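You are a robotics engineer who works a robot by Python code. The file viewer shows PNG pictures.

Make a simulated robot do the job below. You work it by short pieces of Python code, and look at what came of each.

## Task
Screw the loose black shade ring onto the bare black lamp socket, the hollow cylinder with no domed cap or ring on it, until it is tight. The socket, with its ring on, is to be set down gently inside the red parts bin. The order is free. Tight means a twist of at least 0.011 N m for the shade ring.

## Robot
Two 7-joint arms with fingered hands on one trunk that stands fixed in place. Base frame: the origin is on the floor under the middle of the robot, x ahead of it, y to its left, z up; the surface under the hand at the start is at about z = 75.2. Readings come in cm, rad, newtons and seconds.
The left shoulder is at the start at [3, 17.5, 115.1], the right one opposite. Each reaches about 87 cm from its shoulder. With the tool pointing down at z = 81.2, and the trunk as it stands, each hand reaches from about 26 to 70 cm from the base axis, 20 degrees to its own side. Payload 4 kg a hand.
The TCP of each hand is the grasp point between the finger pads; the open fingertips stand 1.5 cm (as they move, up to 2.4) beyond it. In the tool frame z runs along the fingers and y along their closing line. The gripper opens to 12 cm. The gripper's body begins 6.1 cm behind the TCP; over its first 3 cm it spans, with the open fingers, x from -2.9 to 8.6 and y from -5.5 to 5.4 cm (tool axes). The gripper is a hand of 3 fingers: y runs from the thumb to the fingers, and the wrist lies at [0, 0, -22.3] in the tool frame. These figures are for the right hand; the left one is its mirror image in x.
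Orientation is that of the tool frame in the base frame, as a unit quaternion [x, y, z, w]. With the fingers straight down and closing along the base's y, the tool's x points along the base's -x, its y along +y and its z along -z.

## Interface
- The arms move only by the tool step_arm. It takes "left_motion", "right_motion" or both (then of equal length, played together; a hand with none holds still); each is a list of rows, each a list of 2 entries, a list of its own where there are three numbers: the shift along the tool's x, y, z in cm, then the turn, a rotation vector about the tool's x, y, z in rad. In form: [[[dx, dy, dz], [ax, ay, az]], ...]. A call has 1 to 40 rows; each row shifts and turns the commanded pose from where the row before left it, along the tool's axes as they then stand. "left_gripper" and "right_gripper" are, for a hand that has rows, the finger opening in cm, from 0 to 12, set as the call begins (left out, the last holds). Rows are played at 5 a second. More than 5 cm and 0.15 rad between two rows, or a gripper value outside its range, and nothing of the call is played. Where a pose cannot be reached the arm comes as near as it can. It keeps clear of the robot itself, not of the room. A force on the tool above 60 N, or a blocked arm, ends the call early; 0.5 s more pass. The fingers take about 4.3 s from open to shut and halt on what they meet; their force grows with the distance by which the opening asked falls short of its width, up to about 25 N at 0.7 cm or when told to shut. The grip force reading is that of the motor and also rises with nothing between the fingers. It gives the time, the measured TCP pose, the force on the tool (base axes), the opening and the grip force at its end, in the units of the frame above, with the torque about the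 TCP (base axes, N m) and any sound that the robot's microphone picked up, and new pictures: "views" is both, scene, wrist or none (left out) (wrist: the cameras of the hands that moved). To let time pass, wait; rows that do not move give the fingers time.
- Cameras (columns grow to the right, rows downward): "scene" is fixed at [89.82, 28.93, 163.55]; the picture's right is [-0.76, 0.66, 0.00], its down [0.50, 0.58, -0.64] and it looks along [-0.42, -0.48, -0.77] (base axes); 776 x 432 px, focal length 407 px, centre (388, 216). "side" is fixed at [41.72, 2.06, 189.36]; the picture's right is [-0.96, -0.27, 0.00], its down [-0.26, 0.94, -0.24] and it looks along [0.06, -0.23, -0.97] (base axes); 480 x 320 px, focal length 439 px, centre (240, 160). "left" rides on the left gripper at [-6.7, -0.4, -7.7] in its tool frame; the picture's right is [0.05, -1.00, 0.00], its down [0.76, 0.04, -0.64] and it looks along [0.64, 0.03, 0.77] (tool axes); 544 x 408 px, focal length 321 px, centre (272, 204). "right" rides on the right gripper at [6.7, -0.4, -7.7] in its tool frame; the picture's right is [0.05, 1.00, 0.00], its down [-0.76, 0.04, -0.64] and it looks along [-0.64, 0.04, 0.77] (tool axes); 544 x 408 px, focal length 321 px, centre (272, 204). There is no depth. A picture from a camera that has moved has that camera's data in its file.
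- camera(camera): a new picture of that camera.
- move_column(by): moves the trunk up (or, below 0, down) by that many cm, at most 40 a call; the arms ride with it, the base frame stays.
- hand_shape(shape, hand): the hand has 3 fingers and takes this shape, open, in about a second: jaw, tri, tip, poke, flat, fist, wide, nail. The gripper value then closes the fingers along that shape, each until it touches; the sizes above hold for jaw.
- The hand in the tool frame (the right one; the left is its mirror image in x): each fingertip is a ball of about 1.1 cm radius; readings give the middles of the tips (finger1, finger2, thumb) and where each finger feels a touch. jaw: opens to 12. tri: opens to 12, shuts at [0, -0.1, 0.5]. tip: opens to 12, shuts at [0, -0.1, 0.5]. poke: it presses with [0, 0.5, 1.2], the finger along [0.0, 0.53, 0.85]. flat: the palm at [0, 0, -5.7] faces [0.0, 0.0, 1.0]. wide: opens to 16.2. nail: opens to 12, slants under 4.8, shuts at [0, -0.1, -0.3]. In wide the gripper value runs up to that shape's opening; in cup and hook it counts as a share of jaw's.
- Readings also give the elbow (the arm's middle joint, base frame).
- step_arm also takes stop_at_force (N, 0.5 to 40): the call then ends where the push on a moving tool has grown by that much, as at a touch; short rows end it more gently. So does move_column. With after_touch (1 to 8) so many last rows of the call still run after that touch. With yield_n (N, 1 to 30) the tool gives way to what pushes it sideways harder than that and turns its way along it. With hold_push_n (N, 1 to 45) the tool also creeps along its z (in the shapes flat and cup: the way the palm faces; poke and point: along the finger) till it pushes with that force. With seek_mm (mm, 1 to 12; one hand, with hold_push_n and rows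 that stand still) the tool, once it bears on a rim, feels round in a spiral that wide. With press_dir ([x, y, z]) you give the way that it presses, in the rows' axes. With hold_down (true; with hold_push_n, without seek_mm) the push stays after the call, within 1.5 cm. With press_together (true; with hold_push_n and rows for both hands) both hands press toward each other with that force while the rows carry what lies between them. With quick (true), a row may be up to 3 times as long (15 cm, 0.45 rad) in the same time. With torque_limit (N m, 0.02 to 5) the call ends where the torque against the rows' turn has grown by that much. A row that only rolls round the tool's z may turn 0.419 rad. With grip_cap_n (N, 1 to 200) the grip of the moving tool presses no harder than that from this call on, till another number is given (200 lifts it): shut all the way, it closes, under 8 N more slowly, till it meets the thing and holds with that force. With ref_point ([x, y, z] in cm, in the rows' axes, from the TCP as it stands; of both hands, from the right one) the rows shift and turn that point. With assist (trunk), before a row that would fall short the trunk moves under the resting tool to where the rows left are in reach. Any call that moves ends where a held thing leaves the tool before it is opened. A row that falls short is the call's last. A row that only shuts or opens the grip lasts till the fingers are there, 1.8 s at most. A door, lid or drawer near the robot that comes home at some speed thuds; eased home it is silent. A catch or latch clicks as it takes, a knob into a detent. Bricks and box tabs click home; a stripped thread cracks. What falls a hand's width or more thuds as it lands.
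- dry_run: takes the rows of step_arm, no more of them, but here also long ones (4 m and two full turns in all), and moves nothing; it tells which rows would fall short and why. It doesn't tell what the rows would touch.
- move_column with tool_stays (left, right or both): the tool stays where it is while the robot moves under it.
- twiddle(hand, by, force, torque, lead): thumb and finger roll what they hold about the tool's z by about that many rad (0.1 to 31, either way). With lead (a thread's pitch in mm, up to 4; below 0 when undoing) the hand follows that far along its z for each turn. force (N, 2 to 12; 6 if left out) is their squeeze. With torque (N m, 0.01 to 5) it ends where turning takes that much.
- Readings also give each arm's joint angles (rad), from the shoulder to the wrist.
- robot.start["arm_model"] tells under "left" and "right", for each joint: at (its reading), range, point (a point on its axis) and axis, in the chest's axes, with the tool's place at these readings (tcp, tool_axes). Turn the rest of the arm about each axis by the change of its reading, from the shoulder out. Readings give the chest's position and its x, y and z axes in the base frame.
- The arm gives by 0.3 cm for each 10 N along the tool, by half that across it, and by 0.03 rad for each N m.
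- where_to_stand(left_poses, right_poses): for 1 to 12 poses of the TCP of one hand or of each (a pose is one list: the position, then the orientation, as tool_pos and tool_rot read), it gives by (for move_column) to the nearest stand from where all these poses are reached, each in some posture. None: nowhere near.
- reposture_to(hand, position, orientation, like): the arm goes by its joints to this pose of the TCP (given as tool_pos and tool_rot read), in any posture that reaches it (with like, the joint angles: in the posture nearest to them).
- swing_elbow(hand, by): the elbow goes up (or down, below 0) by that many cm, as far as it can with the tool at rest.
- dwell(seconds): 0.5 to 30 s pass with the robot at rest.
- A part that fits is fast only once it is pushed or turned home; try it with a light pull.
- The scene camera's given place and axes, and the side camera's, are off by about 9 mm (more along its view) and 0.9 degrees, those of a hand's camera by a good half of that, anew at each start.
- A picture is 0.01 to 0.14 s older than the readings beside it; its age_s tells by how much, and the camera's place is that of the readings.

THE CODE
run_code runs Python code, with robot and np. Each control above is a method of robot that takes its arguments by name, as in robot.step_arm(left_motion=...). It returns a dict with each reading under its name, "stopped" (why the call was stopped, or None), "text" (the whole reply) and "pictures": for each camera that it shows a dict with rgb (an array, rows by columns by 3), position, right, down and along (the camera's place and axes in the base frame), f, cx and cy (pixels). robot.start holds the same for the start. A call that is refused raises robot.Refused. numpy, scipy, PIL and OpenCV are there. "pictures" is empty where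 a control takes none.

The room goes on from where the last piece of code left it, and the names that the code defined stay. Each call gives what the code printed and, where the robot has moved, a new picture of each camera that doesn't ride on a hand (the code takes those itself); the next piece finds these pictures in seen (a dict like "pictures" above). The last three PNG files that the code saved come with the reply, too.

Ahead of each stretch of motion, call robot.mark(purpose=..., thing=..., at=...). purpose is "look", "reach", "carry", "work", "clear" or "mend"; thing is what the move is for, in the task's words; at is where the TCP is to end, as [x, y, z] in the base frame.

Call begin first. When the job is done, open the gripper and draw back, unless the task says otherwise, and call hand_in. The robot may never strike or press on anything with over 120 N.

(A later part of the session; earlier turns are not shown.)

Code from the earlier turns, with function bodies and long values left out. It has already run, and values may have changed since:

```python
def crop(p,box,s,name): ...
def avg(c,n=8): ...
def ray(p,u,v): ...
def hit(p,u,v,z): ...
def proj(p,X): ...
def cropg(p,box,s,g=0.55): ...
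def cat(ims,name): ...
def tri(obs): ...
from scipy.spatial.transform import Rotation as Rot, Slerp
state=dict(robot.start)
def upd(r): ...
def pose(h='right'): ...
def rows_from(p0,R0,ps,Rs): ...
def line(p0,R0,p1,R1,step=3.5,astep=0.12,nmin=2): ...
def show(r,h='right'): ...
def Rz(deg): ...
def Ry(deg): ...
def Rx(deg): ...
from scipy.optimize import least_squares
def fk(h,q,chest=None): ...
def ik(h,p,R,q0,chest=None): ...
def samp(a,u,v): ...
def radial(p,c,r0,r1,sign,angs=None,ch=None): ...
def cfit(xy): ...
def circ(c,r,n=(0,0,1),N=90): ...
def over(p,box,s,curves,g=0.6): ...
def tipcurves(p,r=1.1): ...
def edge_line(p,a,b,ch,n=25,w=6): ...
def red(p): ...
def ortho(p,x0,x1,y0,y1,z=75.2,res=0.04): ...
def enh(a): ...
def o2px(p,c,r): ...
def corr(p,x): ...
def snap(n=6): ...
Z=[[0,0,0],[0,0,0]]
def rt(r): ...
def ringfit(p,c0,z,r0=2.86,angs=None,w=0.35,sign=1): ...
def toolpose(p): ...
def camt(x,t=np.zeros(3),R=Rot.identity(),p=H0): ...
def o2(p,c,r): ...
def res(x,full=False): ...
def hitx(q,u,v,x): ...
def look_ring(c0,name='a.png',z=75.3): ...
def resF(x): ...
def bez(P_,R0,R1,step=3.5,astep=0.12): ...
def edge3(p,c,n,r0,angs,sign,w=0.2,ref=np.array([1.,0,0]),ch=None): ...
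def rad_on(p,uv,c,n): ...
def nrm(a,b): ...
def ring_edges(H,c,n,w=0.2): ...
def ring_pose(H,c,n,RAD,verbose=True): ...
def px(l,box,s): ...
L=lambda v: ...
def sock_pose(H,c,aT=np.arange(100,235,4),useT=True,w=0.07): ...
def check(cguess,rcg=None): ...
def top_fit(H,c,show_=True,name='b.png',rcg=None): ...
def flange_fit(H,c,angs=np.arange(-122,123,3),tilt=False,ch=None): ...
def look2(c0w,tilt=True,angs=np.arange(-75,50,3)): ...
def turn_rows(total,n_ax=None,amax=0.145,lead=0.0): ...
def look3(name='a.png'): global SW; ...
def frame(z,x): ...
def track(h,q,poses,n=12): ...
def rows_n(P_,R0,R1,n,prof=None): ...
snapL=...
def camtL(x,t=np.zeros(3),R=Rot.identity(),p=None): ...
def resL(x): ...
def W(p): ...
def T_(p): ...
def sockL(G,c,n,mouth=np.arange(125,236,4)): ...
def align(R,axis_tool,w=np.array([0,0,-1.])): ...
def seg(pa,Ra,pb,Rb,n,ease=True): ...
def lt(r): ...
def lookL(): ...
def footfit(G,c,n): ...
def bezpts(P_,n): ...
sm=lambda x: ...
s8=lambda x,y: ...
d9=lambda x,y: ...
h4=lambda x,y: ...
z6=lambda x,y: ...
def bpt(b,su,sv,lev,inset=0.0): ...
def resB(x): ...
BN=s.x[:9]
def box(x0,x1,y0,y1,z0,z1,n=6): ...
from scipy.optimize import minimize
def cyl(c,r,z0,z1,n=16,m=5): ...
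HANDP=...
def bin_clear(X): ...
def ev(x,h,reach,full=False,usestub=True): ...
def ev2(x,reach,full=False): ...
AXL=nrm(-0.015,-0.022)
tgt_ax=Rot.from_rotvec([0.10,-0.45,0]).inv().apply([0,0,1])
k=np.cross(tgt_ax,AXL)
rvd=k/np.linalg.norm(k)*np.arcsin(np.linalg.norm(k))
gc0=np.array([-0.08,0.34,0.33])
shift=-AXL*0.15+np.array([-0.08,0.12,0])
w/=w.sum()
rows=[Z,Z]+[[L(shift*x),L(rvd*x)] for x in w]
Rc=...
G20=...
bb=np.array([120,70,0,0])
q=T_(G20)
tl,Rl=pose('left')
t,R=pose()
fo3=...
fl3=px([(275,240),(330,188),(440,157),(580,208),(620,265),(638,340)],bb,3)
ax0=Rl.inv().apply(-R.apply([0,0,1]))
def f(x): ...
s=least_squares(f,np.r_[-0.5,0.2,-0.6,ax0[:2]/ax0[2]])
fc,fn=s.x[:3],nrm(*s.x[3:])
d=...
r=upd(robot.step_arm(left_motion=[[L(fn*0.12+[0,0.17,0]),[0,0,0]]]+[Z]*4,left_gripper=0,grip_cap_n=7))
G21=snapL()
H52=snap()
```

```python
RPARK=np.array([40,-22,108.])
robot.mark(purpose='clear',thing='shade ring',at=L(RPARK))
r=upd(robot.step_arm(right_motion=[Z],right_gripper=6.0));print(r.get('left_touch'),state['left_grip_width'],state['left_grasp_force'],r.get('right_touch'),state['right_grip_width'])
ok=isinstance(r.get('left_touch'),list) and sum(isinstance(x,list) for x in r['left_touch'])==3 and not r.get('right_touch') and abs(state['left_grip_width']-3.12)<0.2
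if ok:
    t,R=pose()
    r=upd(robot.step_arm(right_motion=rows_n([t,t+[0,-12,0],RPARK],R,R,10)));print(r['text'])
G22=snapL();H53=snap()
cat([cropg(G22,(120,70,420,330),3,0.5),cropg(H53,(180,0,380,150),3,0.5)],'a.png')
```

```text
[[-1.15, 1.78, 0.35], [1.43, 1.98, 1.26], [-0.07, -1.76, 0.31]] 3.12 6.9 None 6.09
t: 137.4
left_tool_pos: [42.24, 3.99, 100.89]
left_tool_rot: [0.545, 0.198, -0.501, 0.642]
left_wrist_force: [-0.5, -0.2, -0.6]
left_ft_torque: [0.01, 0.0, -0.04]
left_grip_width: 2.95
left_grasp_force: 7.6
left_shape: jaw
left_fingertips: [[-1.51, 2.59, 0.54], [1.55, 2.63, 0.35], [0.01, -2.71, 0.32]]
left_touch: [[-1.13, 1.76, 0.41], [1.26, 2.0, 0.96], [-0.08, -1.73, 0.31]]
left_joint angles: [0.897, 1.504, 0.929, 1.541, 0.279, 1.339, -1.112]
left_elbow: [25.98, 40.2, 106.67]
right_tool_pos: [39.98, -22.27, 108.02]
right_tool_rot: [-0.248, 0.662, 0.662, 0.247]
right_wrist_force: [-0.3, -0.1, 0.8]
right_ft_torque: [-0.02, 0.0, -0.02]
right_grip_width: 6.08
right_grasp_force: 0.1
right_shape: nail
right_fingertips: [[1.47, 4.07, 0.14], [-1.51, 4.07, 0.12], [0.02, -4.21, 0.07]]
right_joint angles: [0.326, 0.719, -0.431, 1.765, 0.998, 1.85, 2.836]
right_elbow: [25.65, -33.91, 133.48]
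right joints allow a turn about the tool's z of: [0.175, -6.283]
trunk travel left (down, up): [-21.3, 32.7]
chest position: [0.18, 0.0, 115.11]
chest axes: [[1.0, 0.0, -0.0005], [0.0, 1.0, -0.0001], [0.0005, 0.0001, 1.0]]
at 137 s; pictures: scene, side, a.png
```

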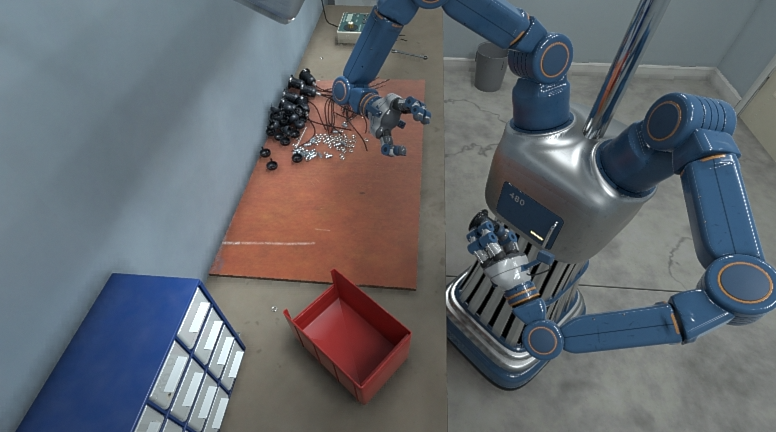

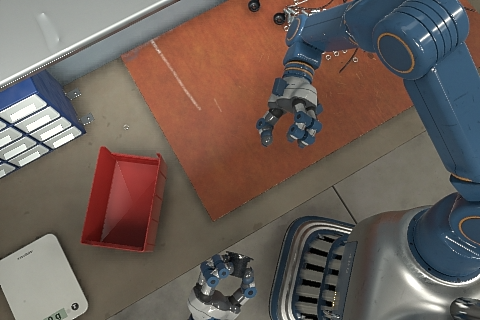

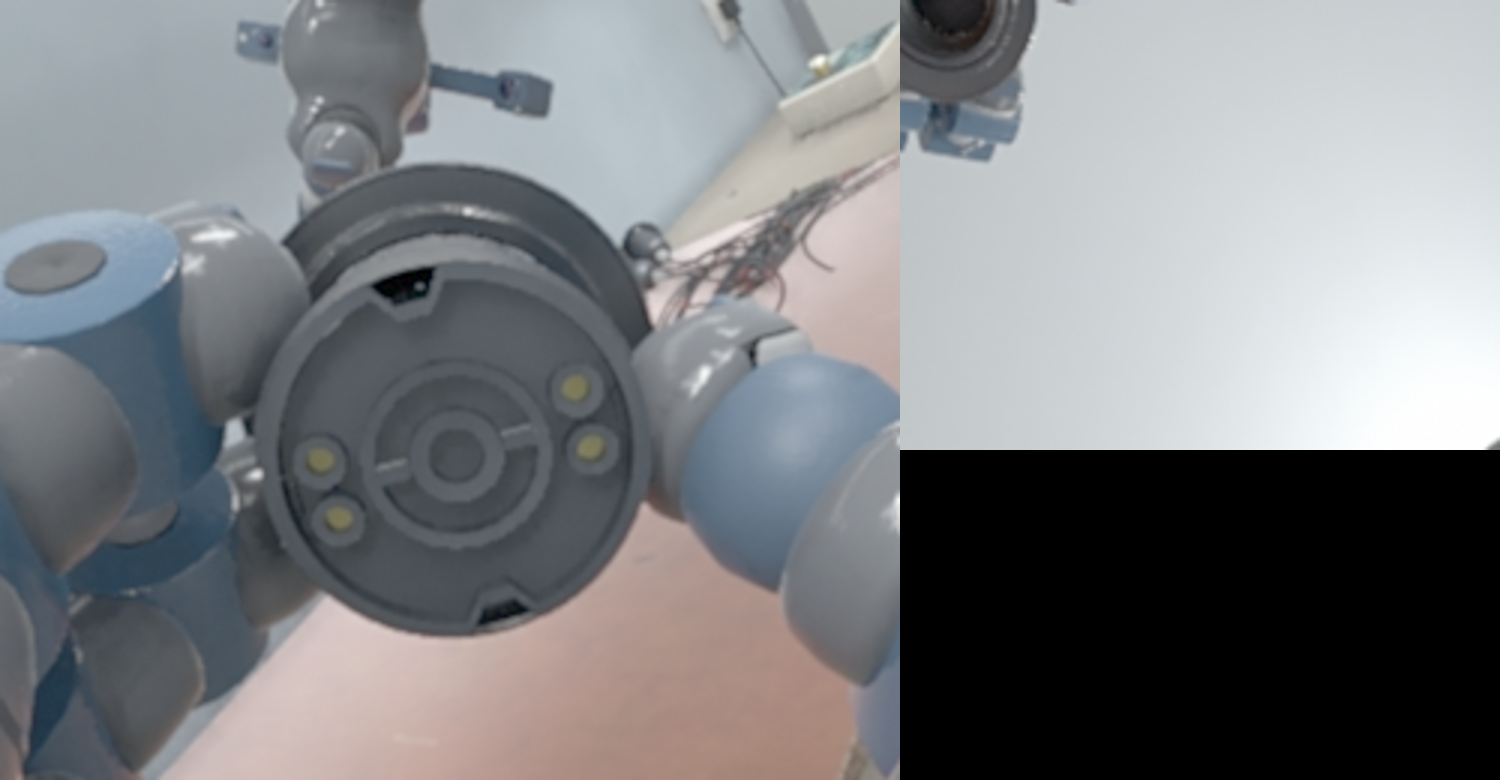

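```python
q=T_(G22)
fo3=px([(254,445),(264,385),(298,325),(345,283),(450,260),(535,280),(598,328),(640,392),(650,445),(638,510),(600,572),(550,610),(455,636),(380,623),(310,576),(268,510)],bb,3)
fl3=px([(285,238),(350,185),(450,162),(540,182),(610,240),(650,320)],bb,3)
s=least_squares(f,np.r_[fc,fn[:2]/fn[2]]);fc,fn=s.x[:3],nrm(*s.x[3:]);print(fc,fn,np.abs(s.fun).max())
fnb=fn+np.array([-0.015,0.025,0]);fnb/=np.linalg.norm(fnb);MOU=fc+fnb*4.1-[0,0,0.05]
xb=np.array([74.9,-2.2,0.125,-0.475,0.11]);tb,Rb=ev2(xb,63.9,True)[:2]
tb[2]+=BN[8]-(tb+Rb.apply(MOU))[2];print('final',tb,'part axis',Rb.apply(fnb),'mouth',tb+Rb.apply(MOU))
PP=np.r_[circ(fc+fnb*3.9,2.9,fnb,24),circ(fc,1.95,fnb,12)]
def clr(p): 
    c={k:round(float(bin_clear(p+Rb.apply(v)).min()),2) for k,v in HANDP.items()};c['part']=round(float(bin_clear(p+Rb.apply(PP)).min()),2);return c
DZ=15.5;SHL=np.array([3.1,17.5,115.1-DZ])
def pathcost(x):
    return max(-min(clr(tb+[x[0]*h,x[1]*h,h]).values())+3*max(0,np.linalg.norm(tb+[x[0]*h,x[1]*h,h]+Rb.apply([0,0,-22.3])-SHL)-63.9) for h in (2,4,6,8,9,10,11,12,14))
s=minimize(pathcost,[-0.35,0.0],method='Nelder-Mead');SL=np.r_[s.x,1];print(SL)
for h in (0,2,4,6,8,10,12,14): p=tb+SL*h;print(h,clr(p),round(np.linalg.norm(p+Rb.apply([0,0,-22.3])-SHL),1))
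tl,Rl=pose('left');hv=tb+SL*14+[0,0,DZ]
print((Rl.inv()*Rb).as_rotvec(),(Rl.inv()*Rb).magnitude())
n=22;w=np.r_[0.25,0.55,0.85,np.ones(n-6),0.85,0.55,0.25];w=np.cumsum(w)/w.sum()
ll=rows_n([tl,0.5*(tl+hv)+[2,0,2],hv],Rl,Rb,n,prof=lambda t:w);print(max(np.linalg.norm(x[1]) for x in ll))
print(robot.dry_run(left_motion=ll)['text'])
print(track('left',np.array(state['left_joint angles']),[(hv,Rb)]))
```

```text
[-0.452  0.184 -0.509] [0.463 0.044 0.885] 0.04083235499789728
final [74.757 -2.423 77.883] part axis [ 0.013 -0.05  -0.999] mouth [74.935 -2.35  74.465]
[-0.07   0.002  1.   ]
0 {'body': 1.36, 'wrist': 1.27, 'stub': 0.88, 'cam': 1.53, 'fing': 0.99, 'part': 1.32} 64.0
2 {'body': 1.4, 'wrist': 2.83, 'stub': 1.07, 'cam': 3.37, 'fing': 1.04, 'part': 1.51} 63.8
4 {'body': 1.63, 'wrist': 4.73, 'stub': 1.87, 'cam': 5.22, 'fing': 1.07, 'part': 1.7} 63.7
6 {'body': 2.04, 'wrist': 6.7, 'stub': 2.81, 'cam': 7.06, 'fing': 1.2, 'part': 1.89} 63.7
8 {'body': 3.48, 'wrist': 8.67, 'stub': 4.44, 'cam': 8.92, 'fing': 1.47, 'part': 2.09} 63.7
10 {'body': 5.3, 'wrist': 10.65, 'stub': 6.29, 'cam': 10.83, 'fing': 1.82, 'part': 2.28} 63.8
12 {'body': 7.21, 'wrist': 12.64, 'stub': 8.22, 'cam': 12.77, 'fing': 2.99, 'part': 2.49} 63.9
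14 {'body': 9.16, 'wrist': 14.63, 'stub': 10.17, 'cam': 14.73, 'fing': 3.77, 'part': 3.51} 64.1
[-1.665  1.357 -1.173] 2.4473559746123557
0.12680600904727254
every row is in reach
left fingertips at the last pose, as now bent (base frame): [[75.1, 0.3, 107.5], [72.4, -0.1, 106.1], [74.1, -5.1, 107.6]]
[(array([-0.15,  1.42,  1.18,  0.42,  1.51, -1.28, -0.93]), np.float64(0.0), np.float64(2.45), array([ 35.,  11., 122.]))]
at 137 s; pictures: scene, side
```

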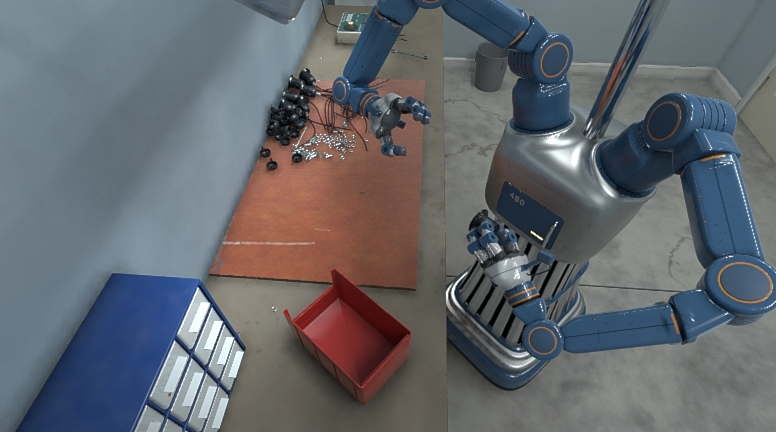

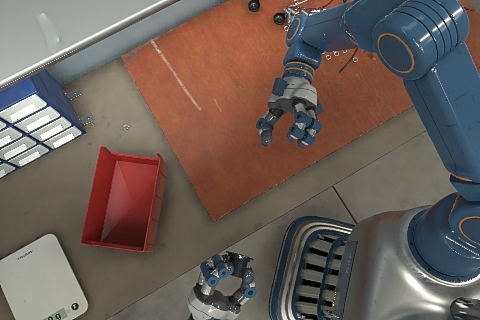

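```python
hv=hv+[-0.5,0,0]
ll=rows_n([tl,0.5*(tl+hv)+[2,0,2],hv],Rl,Rb,n,prof=lambda t:w)
robot.mark(purpose='carry',thing='lamp socket with its ring, into the red parts bin',at=L(tb))
r=upd(robot.step_arm(left_motion=ll));lt(r)
if r['stopped'] is None and np.linalg.norm(pose('left')[0]-hv)<0.8:
    r=upd(robot.move_column(by=-DZ));print(r['text'])
G23=snapL();S6=avg('scene');D6=avg('side')
def binlines():
    o=[]
    for lev,ins in (('t',0.15),('f',0.3)):
        c=[bpt(BN,a,b,lev,ins) for a,b in ((-1,-1),(1,-1),(1,1),(-1,1),(-1,-1))]
        o+=[c[i]+(c[i+1]-c[i])*x for i in range(4) for x in np.linspace(0,1,40)]
    return np.array(o)
def front(p,X): return X[(X-p['position'])@p['along']>0.5]
over(W(G23),(0,0,544,408),2,[(front(W(G23),binlines()),'yellow')],0.7).save('a.png')
cat([cropg(S6,(270,220,450,410),4,0.8),cropg(D6,(55,135,195,265),5,0.8)],'b.png')
```

```text
t: 142.4
left_tool_pos: [73.34, -2.5, 107.5]
left_tool_rot: [-0.05, 0.969, -0.048, 0.237]
left_wrist_force: [0.1, -0.8, -0.3]
left_ft_torque: [0.01, -0.05, -0.01]
left_grip_width: 3.03
left_grasp_force: 7.0
left_shape: jaw
left_fingertips: [[-1.5, 2.47, 0.44], [1.52, 2.55, 0.41], [0.01, -2.71, 0.32]]
left_touch: [[-1.2, 1.82, 0.27], [1.16, 1.94, 0.75], [-0.12, -1.73, 0.24]]
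left_joint angles: [-0.129, 1.379, 1.079, 0.503, 1.599, -1.255, -0.89]
left_elbow: [35.34, 12.25, 122.18]
left joints allow a turn about the tool's z of: [2.094, -3.84]
t: 144.9
left_tool_pos: [73.29, -2.33, 92.01]
left_tool_rot: [-0.05, 0.969, -0.048, 0.238]
left_wrist_force: [-0.5, 0.4, 0.0]
left_ft_torque: [-0.04, 0.01, 0.02]
left_grip_width: 2.96
left_grasp_force: 6.7
left_shape: jaw
left_fingertips: [[-1.53, 2.62, 0.42], [1.52, 2.55, 0.41], [0.01, -2.71, 0.32]]
left_touch: [[-1.19, 1.82, 0.4], [1.24, 1.97, 0.79], [-0.12, -1.71, 0.23]]
left_joint angles: [-0.126, 1.375, 1.096, 0.51, 1.583, -1.264, -0.888]
left_elbow: [35.38, 12.31, 106.53]
right_tool_pos: [39.94, -22.01, 92.58]
right_tool_rot: [-0.248, 0.662, 0.663, 0.247]
right_wrist_force: [-0.4, -0.3, -0.4]
right_ft_torque: [0.0, 0.01, -0.04]
right_grip_width: 6.08
right_grasp_force: 0.0
right_shape: nail
right_fingertips: [[1.47, 4.07, 0.14], [-1.51, 4.07, 0.12], [0.02, -4.21, 0.07]]
right_joint angles: [0.305, 0.723, -0.457, 1.768, 1.007, 1.862, 2.827]
right_elbow: [25.84, -33.74, 117.77]
trunk travel left (down, up): [-5.8, 48.2]
chest position: [0.09, -0.05, 99.65]
chest axes: [[1.0, 0.0, -0.0004], [0.0, 1.0, 0.0], [0.0004, 0.0, 1.0]]
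at 145 s; pictures: scene, side, a.png, b.png
```

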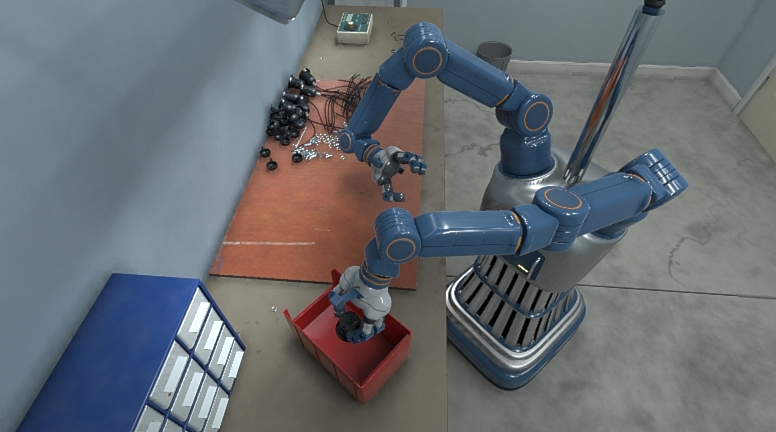

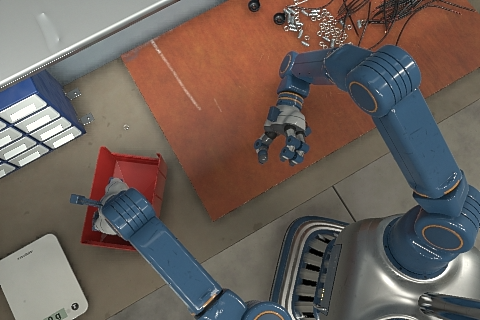

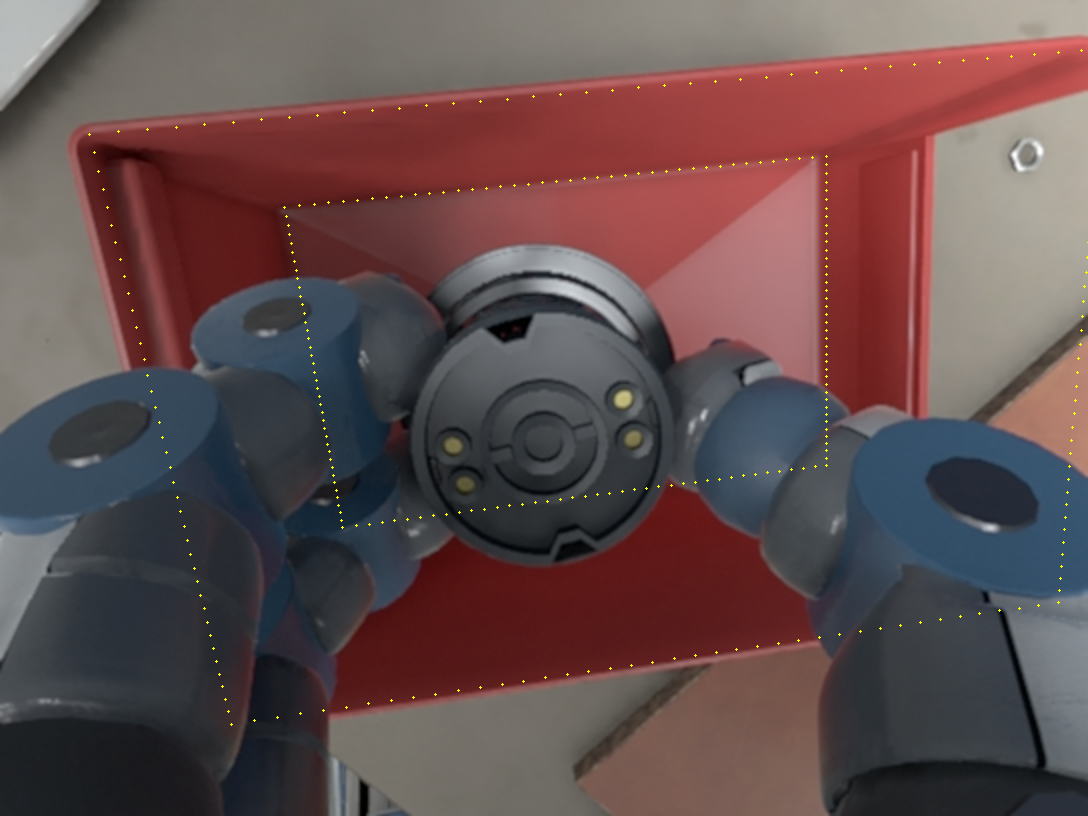

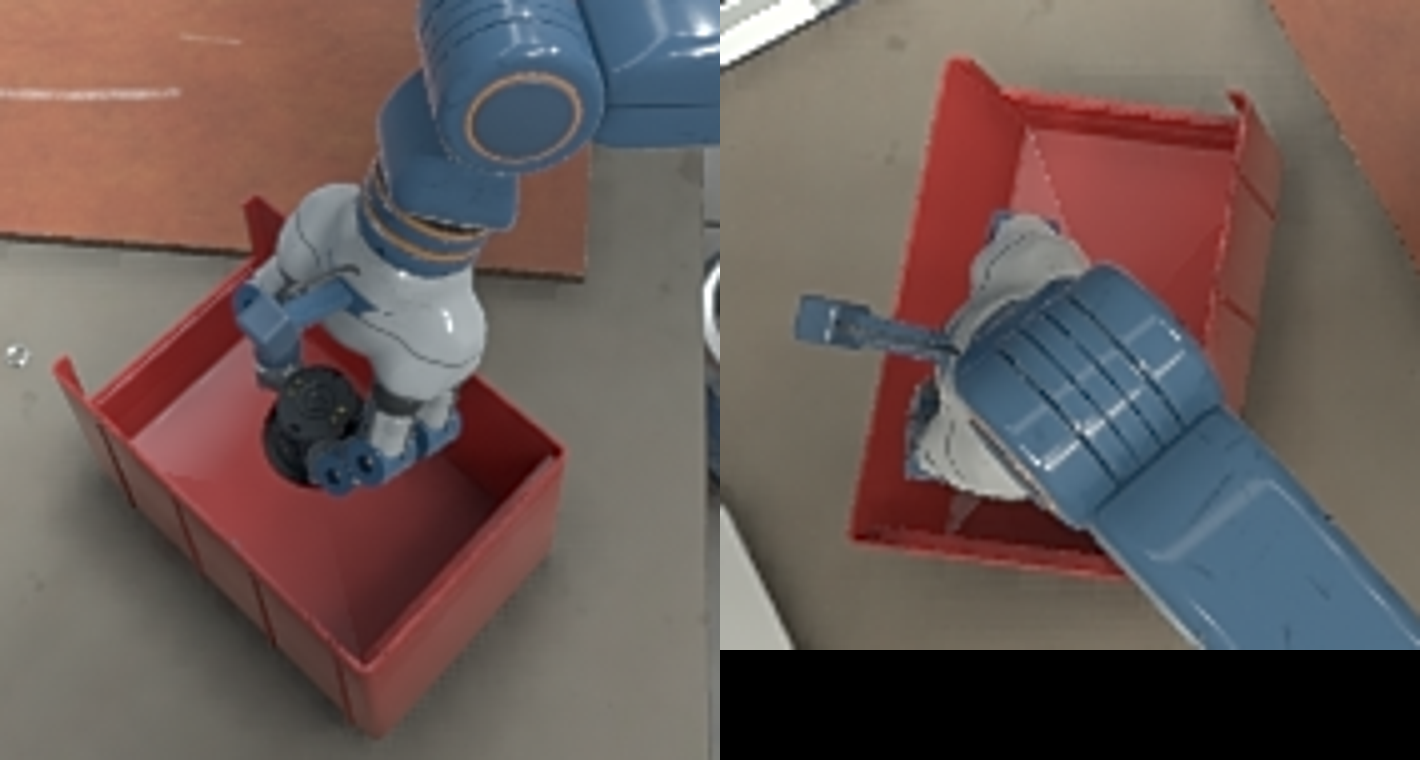

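```python
tl,Rl=pose('left')
ll=rows_n([tl,tb+SL*9,tb+SL*1.5],Rl,Rb,10)
ll2=[[L(Rb.inv().apply(-SL*0.15)),[0,0,0]]]*15
d=robot.dry_run(left_motion=ll+ll2)['text'];print(d)
if d.startswith('every'):
    r=upd(robot.step_arm(left_motion=ll));lt(r)
    if r['stopped'] is None and np.linalg.norm(state['left_wrist_force'])<2.5 and np.linalg.norm(pose('left')[0]-(tb+SL*1.5))<0.6:
        r=upd(robot.step_arm(left_motion=ll2,stop_at_force=1.5));lt(r)
G24=snapL();S6=avg('scene');D6=avg('side')
tl,Rl=pose('left');print('mouth',tl+Rl.apply(MOU))
over(W(G24),(0,0,544,408),2,[(front(W(G24),binlines()),'yellow')],0.6).save('a.png')
cat([cropg(S6,(270,220,450,410),4,0.8),cropg(D6,(55,135,195,265),5,0.8)],'b.png')
```

```text
every row is in reach
left fingertips at the last pose, as now bent (base frame): [[76.1, 0.3, 77.0], [73.5, -0.1, 75.7], [75.2, -5.2, 77.1]]
t: 147.5
left_tool_pos: [74.74, -2.55, 79.33]
left_tool_rot: [-0.055, 0.968, -0.049, 0.241]
left_wrist_force: [-0.5, 0.4, -1.2]
left_ft_torque: [0.01, -0.01, 0.0]
left_grip_width: 2.96
left_grasp_force: 7.4
left_shape: jaw
left_fingertips: [[-1.53, 2.62, 0.42], [1.59, 2.6, 0.38], [0.01, -2.71, 0.32]]
left_touch: [[-1.07, 1.87, 0.39], [1.27, 1.91, 0.74], [-0.08, -1.71, 0.35]]
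left_joint angles: [-0.072, 1.564, 1.044, 0.482, 1.532, -1.063, -0.857]
left_elbow: [35.94, 11.95, 100.13]
left joints allow a turn about the tool's z of: [2.094, -3.84]
t: 150.4
left_tool_pos: [74.73, -2.5, 77.73]
left_tool_rot: [-0.055, 0.968, -0.049, 0.241]
left_wrist_force: [-0.2, -0.6, 0.0]
left_ft_torque: [0.01, -0.03, 0.01]
left_grip_width: 2.94
left_grasp_force: 7.2
left_shape: jaw
left_fingertips: [[-1.53, 2.52, 0.49], [1.52, 2.65, 0.41], [0.01, -2.71, 0.32]]
left_touch: [[-1.22, 1.74, 0.44], [1.16, 1.94, 0.75], [-0.1, -1.72, 0.25]]
left_joint angles: [-0.084, 1.599, 1.044, 0.433, 1.532, -1.042, -0.881]
left_elbow: [35.96, 11.03, 98.99]
left joints allow a turn about the tool's z of: [2.094, -3.84]
stopped in row 12 (left hand): the force on the tool changed by as much as was asked; the commanded pose now lies on the row's line, as far along as the tool got
mouth [74.927 -2.429 74.314]
at 150 s; pictures: scene, side, a.png, b.png
```

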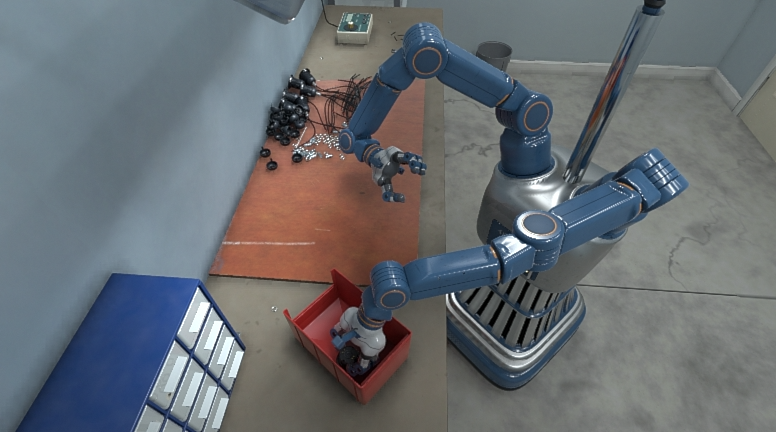

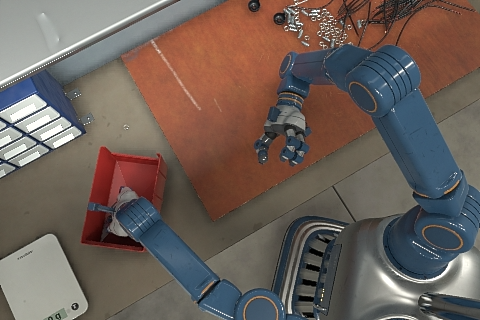

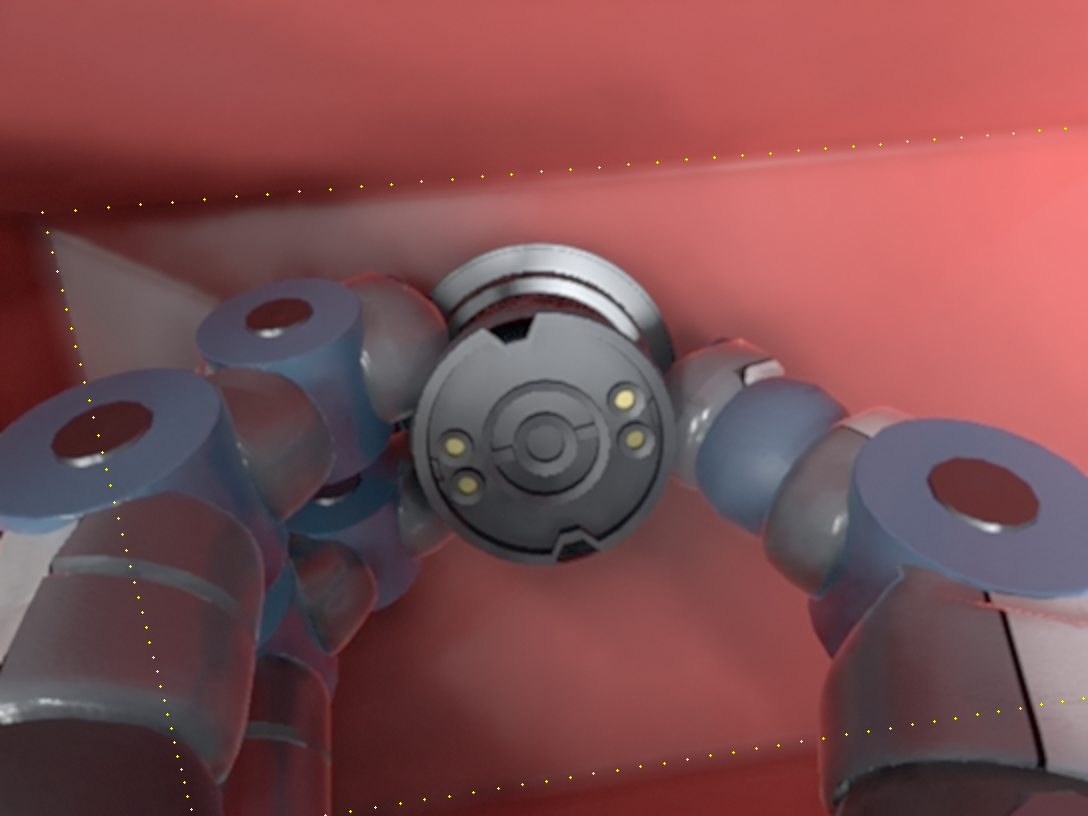

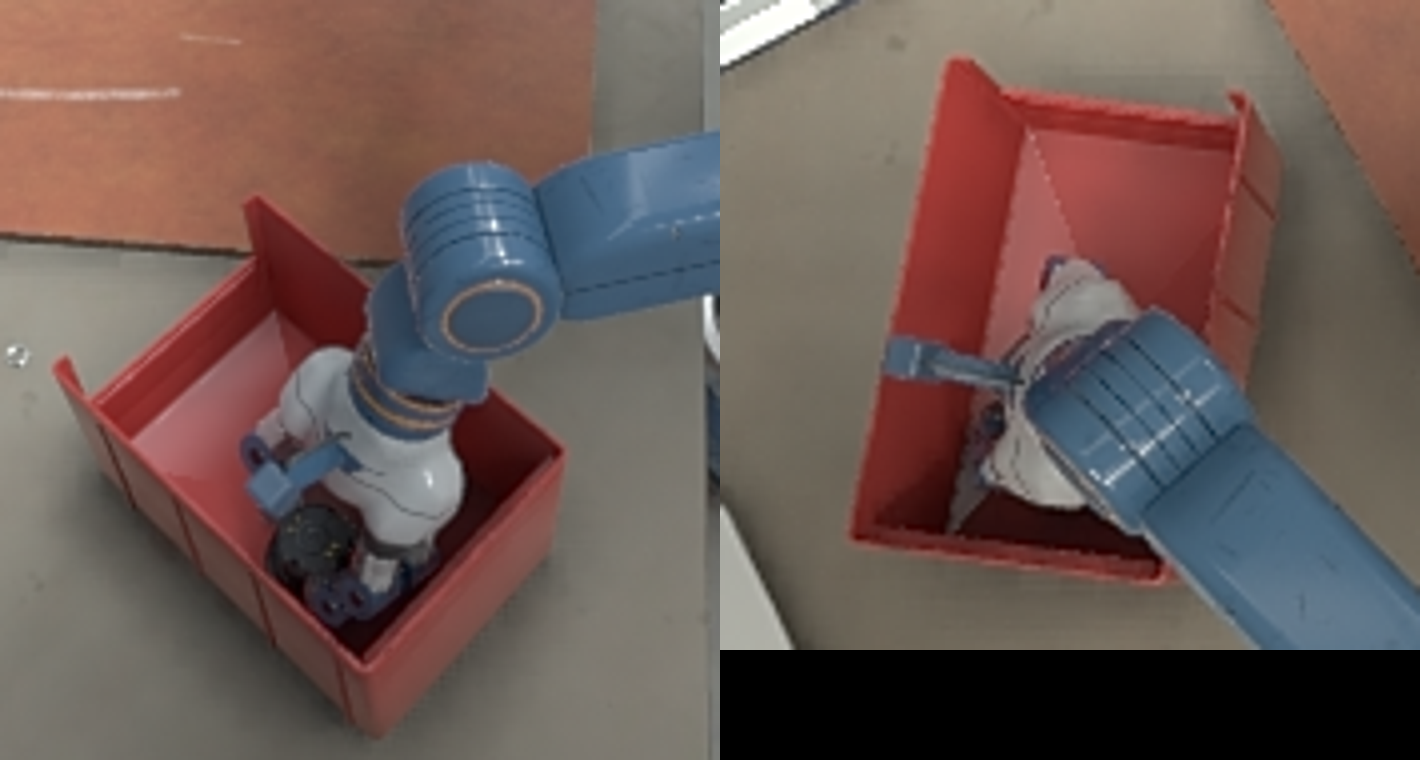

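```python
print(pose('left'), tb, Rb.as_quat(), SL)
print(state.get('text'))
p=robot.camera(camera='left')
from PIL import Image
Image.fromarray(p['pictures']['left']['rgb']).resize((1088,816)).save('l.png')
```

```text
(array([74.73, -2.5 , 77.73]), Rotation.from_matrix(array([[-0.878, -0.083,  0.472],
                            [-0.13 ,  0.989, -0.068],
                            [-0.461, -0.121, -0.879]]))) [74.757 -2.423 77.883] [-0.053  0.969 -0.049  0.238] [-0.07   0.002  1.   ]
t: 150.4
left_tool_pos: [74.73, -2.5, 77.73]
left_tool_rot: [-0.055, 0.968, -0.049, 0.241]
left_wrist_force: [-0.2, -0.6, 0.0]
left_ft_torque: [0.01, -0.03, 0.01]
left_grip_width: 2.94
left_grasp_force: 7.2
left_shape: jaw
left_fingertips: [[-1.53, 2.52, 0.49], [1.52, 2.65, 0.41], [0.01, -2.71, 0.32]]
left_touch: [[-1.22, 1.74, 0.44], [1.16, 1.94, 0.75], [-0.1, -1.72, 0.25]]
left_joint angles: [-0.084, 1.599, 1.044, 0.433, 1.532, -1.042, -0.881]
left_elbow: [35.96, 11.03, 98.99]
right_tool_pos: [39.92, -22.19, 92.47]
right_tool_rot: [-0.248, 0.662, 0.663, 0.247]
right_wrist_force: [0.0, -0.1, 0.0]
right_ft_torque: [0.01, 0.03, 0.02]
right_grip_width: 6.08
right_grasp_force: 0.1
right_shape: nail
right_fingertips: [[1.47, 4.07, 0.14], [-1.51, 4.07, 0.12], [0.02, -4.21, 0.07]]
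right_joint angles: [0.307, 0.724, -0.456, 1.768, 1.007, 1.862, 2.827]
right_elbow: [25.82, -33.8, 117.6]
left joints allow a turn about the tool's z of: [2.094, -3.84]
trunk travel left (down, up): [-5.7, 48.3]
chest position: [0.09, -0.06, 99.63]
chest axes: [[1.0, 0.0, -0.0004], [0.0, 1.0, 0.0001], [0.0004, -0.0001, 1.0]]
stopped in row 12 (left hand): the force on the tool changed by as much as was asked; the commanded pose now lies on the row's line, as far along as the tool got
at 150 s; pictures: l.png
```

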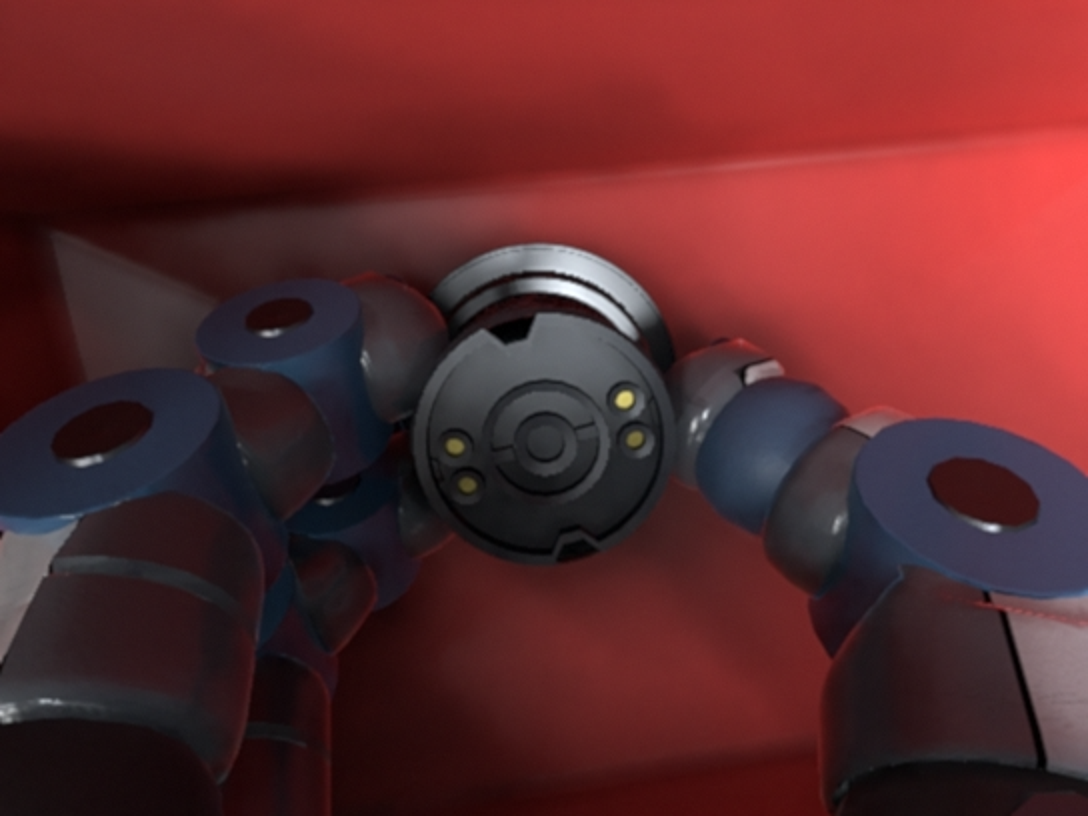

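```python
p0,R0=pose('left')
ctrl=[p0,p0+SL*12,p0+SL*17,p0+SL*20,p0+SL*21,np.array([58,6,99.])]
rows=rows_n(ctrl,R0,R0,20)
print(robot.dry_run(left_motion=rows)['text'])
p=p0.copy()
for r_ in rows:
    p=p+R0.apply(r_[0]); print(p.round(2),clr(p))
robot.mark(purpose='clear',thing='lamp socket with its shade ring',at=L(p0))
r=upd(robot.step_arm(left_motion=[Z],left_gripper=4.2,views='wrist'));lt(r)
Image.fromarray(r['pictures']['left']['rgb']).resize((1088,816)).save('l.png')
```

```text
every row is in reach
left fingertips at the last pose, as now bent (base frame): [[59.4, 8.6, 99.1], [56.7, 8.4, 97.8], [58.4, 3.3, 99.2]]
[74.71 -2.5  77.99] {'body': 1.37, 'wrist': 1.29, 'stub': 0.83, 'cam': 1.65, 'fing': 1.05, 'part': 1.37}
[74.66 -2.5  78.73] {'body': 1.45, 'wrist': 1.8, 'stub': 0.8, 'cam': 2.34, 'fing': 1.09, 'part': 1.45}
[74.58 -2.5  79.91] {'body': 1.47, 'wrist': 2.83, 'stub': 1.04, 'cam': 3.41, 'fing': 1.11, 'part': 1.56}
[74.47 -2.49 81.45] {'body': 1.64, 'wrist': 4.31, 'stub': 1.64, 'cam': 4.84, 'fing': 1.14, 'part': 1.71}
[74.34 -2.49 83.33] {'body': 1.9, 'wrist': 6.14, 'stub': 2.43, 'cam': 6.56, 'fing': 1.19, 'part': 1.89}
[74.19 -2.48 85.47] {'body': 3.17, 'wrist': 8.25, 'stub': 4.06, 'cam': 8.54, 'fing': 1.49, 'part': 2.1}
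[74.02 -2.48 87.82] {'body': 5.26, 'wrist': 10.58, 'stub': 6.22, 'cam': 10.79, 'fing': 1.85, 'part': 2.33}
[73.82 -2.46 90.33] {'body': 7.66, 'wrist': 13.09, 'stub': 8.64, 'cam': 13.23, 'fing': 3.12, 'part': 2.7}
[73.53 -2.39 92.95] {'body': 10.21, 'wrist': 15.69, 'stub': 11.2, 'cam': 15.82, 'fing': 4.49, 'part': 4.45}
[72.87 -2.13 95.53] {'body': 12.72, 'wrist': 18.27, 'stub': 13.73, 'cam': 18.47, 'fing': 6.52, 'part': 6.91}
[71.22 -1.28 97.4 ] {'body': 14.53, 'wrist': 20.14, 'stub': 15.6, 'cam': 20.23, 'fing': 8.0, 'part': 8.37}
[69.03 -0.09 98.2 ] {'body': 15.32, 'wrist': 20.94, 'stub': 16.39, 'cam': 20.74, 'fing': 8.66, 'part': 8.69}
[66.84  1.11 98.56] {'body': 15.68, 'wrist': 21.3, 'stub': 16.75, 'cam': 20.92, 'fing': 9.02, 'part': 8.86}
[64.78  2.25 98.74] {'body': 15.87, 'wrist': 21.49, 'stub': 16.94, 'cam': 21.05, 'fing': 9.21, 'part': 9.04}
[62.91  3.28 98.85] {'body': 15.98, 'wrist': 21.6, 'stub': 17.05, 'cam': 21.16, 'fing': 9.31, 'part': 9.15}
[61.27  4.19 98.92] {'body': 16.05, 'wrist': 21.66, 'stub': 17.12, 'cam': 21.22, 'fing': 9.38, 'part': 9.21}
[59.91  4.94 98.96] {'body': 16.09, 'wrist': 21.7, 'stub': 17.16, 'cam': 21.26, 'fing': 9.42, 'part': 9.25}
[58.88  5.51 98.98] {'body': 16.11, 'wrist': 21.73, 'stub': 17.18, 'cam': 21.29, 'fing': 9.44, 'part': 9.28}
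[58.23  5.87 99.  ] {'body': 16.12, 'wrist': 21.74, 'stub': 17.19, 'cam': 21.3, 'fing': 9.46, 'part': 9.29}
[58.  6. 99.] {'body': 16.13, 'wrist': 21.75, 'stub': 17.2, 'cam': 21.3, 'fing': 9.46, 'part': 9.3}
t: 151.7
left_tool_pos: [74.72, -2.49, 77.76]
left_tool_rot: [-0.055, 0.968, -0.049, 0.241]
left_wrist_force: [0.0, 0.8, 0.2]
left_mean force: [-0.06, -0.27, -0.26]
left_ft_torque: [0.03, -0.02, -0.04]
left_grip_width: 4.08
left_grasp_force: 0.1
left_shape: jaw
left_fingertips: [[-1.58, 3.09, 0.51], [1.59, 3.08, 0.54], [-0.03, -3.31, 0.39]]
left_joint angles: [-0.077, 1.595, 1.042, 0.447, 1.531, -1.04, -0.871]
left_elbow: [36.02, 11.11, 98.99]
left joints allow a turn about the tool's z of: [2.094, -3.84]
at 152 s; pictures: scene, side, l.png
```

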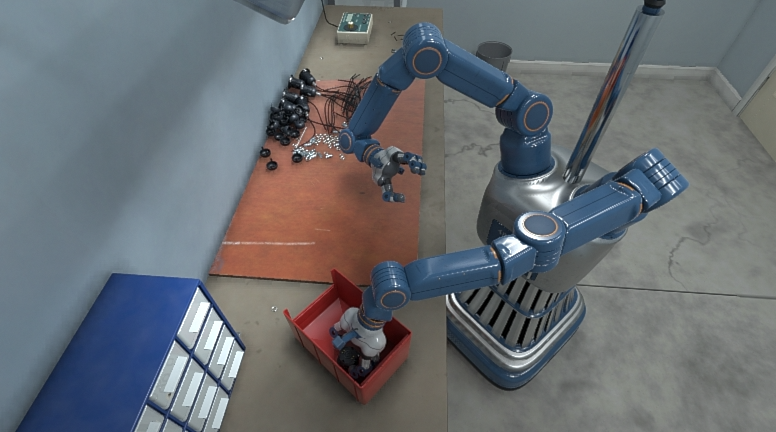

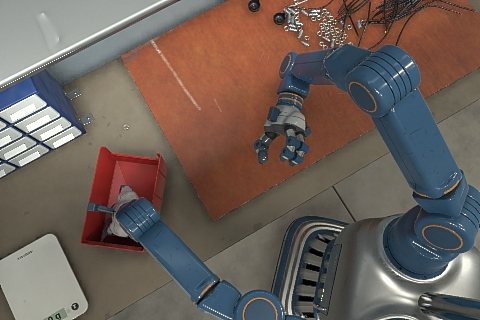

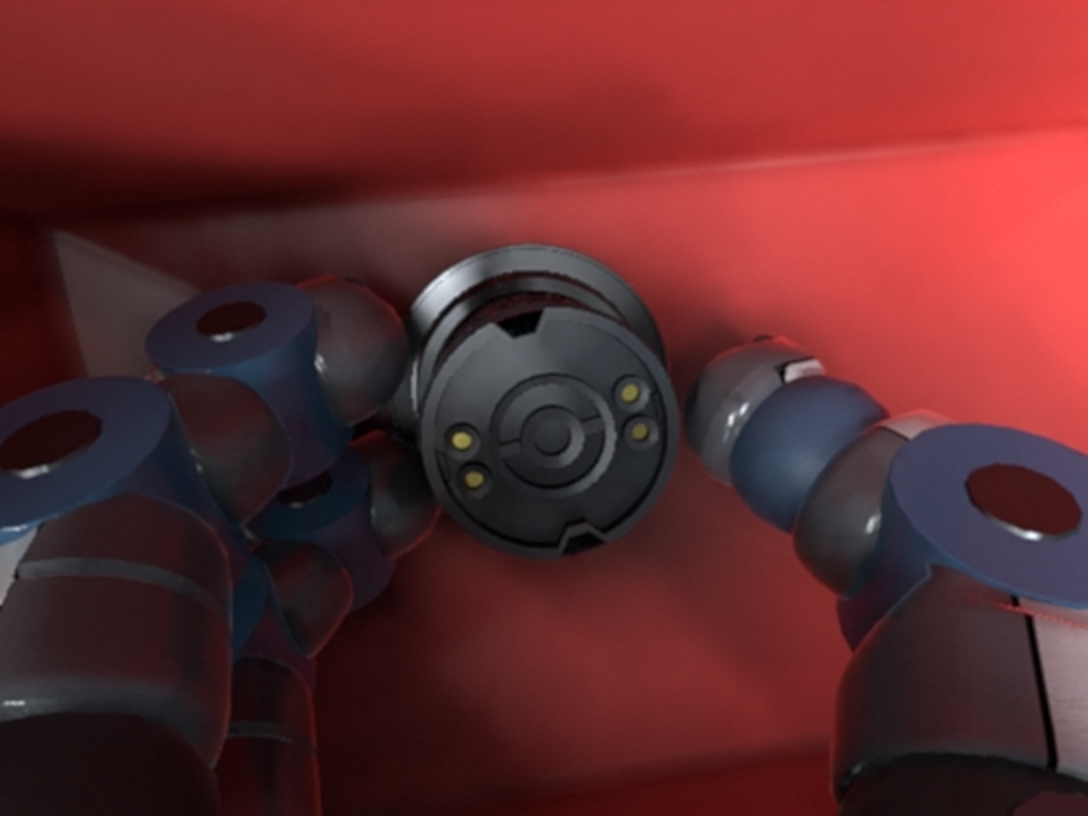

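```python
p0,R0=pose('left')
p1=p0+SL*13.5
rows=rows_n([p0,p1],R0,R0,11)
robot.mark(purpose='clear',thing='lamp socket with its shade ring',at=L(p1))
r=upd(robot.step_arm(left_motion=rows,views='wrist'));lt(r)
pl=snapL()
cropg(pl,(0,0,544,408),2,0.8).save('l.png')
```

```text
t: 154.2
left_tool_pos: [73.93, -2.5, 91.17]
left_tool_rot: [-0.055, 0.968, -0.049, 0.241]
left_wrist_force: [0.3, -0.1, 0.1]
left_ft_torque: [0.01, 0.01, -0.03]
left_grip_width: 4.15
left_grasp_force: 0.1
left_shape: jaw
left_fingertips: [[-1.62, 3.15, 0.46], [1.64, 3.27, 0.45], [-0.03, -3.31, 0.39]]
left_joint angles: [-0.173, 1.415, 1.093, 0.389, 1.592, -1.248, -0.942]
left_elbow: [35.15, 10.47, 105.85]
left joints allow a turn about the tool's z of: [2.094, -4.014]
at 154 s; pictures: scene, side, l.png
```

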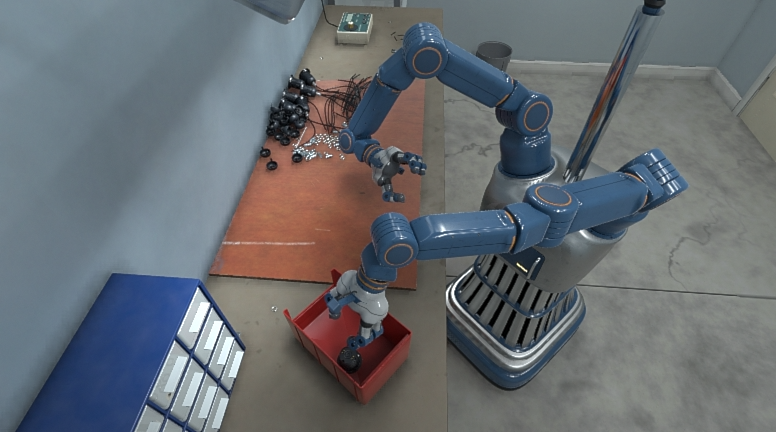

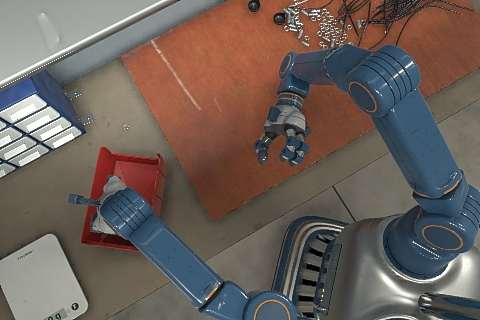

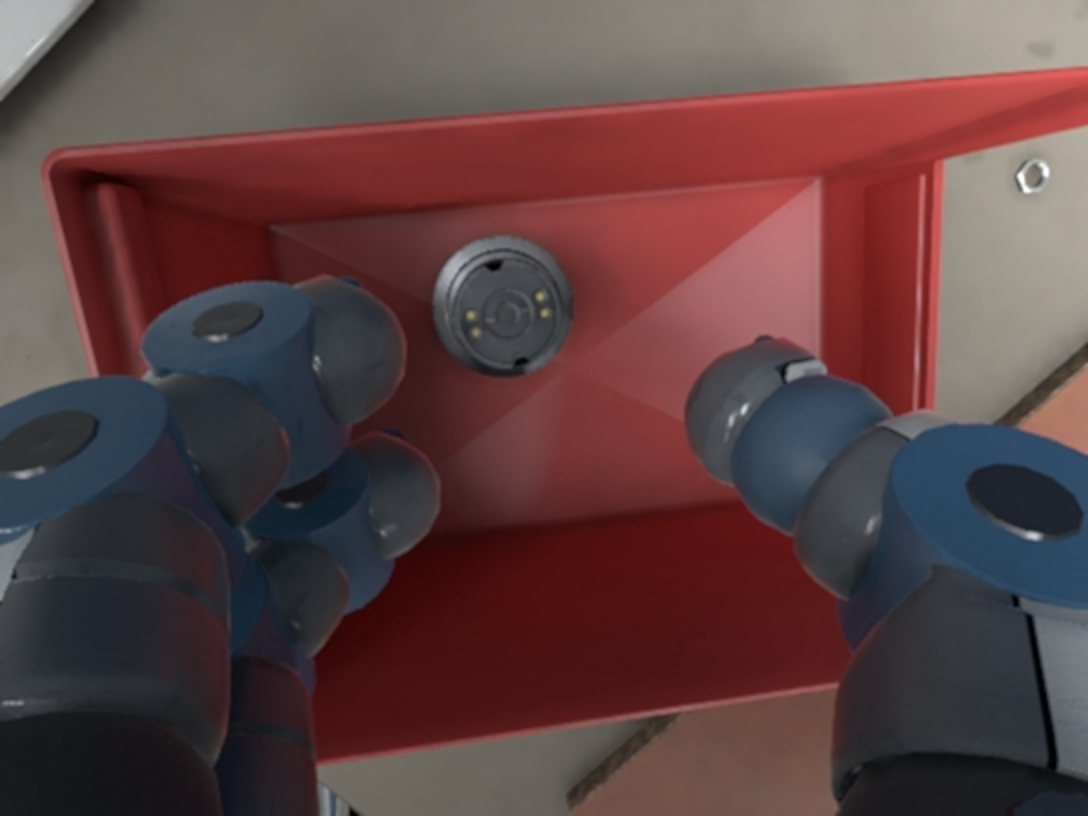

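```python
p0,R0=pose('left')
p1=np.array([60,5,97.])
rows=rows_n([p0,p0+np.array([-1.5,0.5,5]),p1],R0,R0,9)
d=robot.dry_run(left_motion=rows)['text'];print(d)
if d.startswith('every row'):
    robot.mark(purpose='clear',thing='red parts bin',at=L(p1))
    r=upd(robot.step_arm(left_motion=rows,left_gripper=8));lt(r)
sc=avg('scene');sd=avg('side')
s0=robot.start['pictures']
print(list(s0))
cat([cropg(s0['scene'],(270,220,450,410),4,0.7),cropg(sc,(270,220,450,410),4,0.7)],'a.png')
if 'side' in s0: cat([cropg(s0['side'],(55,135,195,265),5,0.7),cropg(sd,(55,135,195,265),5,0.7)],'b.png')
cat([cropg(s0['scene'],(0,0,460,432),2,0.9),cropg(sc,(0,0,460,432),2,0.9)],'c.png')
```

```text
every row is in reach
left fingertips at the last pose, as now bent (base frame): [[61.3, 8.4, 97.1], [58.5, 7.9, 95.7], [60.4, 1.7, 97.3]]
t: 156.3
left_tool_pos: [59.93, 5.06, 97.33]
left_tool_rot: [-0.056, 0.967, -0.05, 0.242]
left_wrist_force: [-0.2, 0.3, 0.0]
left_ft_torque: [0.01, -0.04, 0.01]
left_grip_width: 7.88
left_grasp_force: 0.0
left_shape: jaw
left_fingertips: [[-1.56, 5.02, 0.47], [1.6, 5.09, 0.54], [-0.05, -5.05, 0.35]]
left_joint angles: [0.377, 0.941, 1.216, 1.555, 1.655, -1.265, -0.407]
left_elbow: [30.08, 30.53, 114.59]
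left joints allow a turn about the tool's z of: [2.443, -3.491]
['scene', 'right', 'left', 'side']
at 156 s; pictures: scene, side, a.png, b.png, c.png
```

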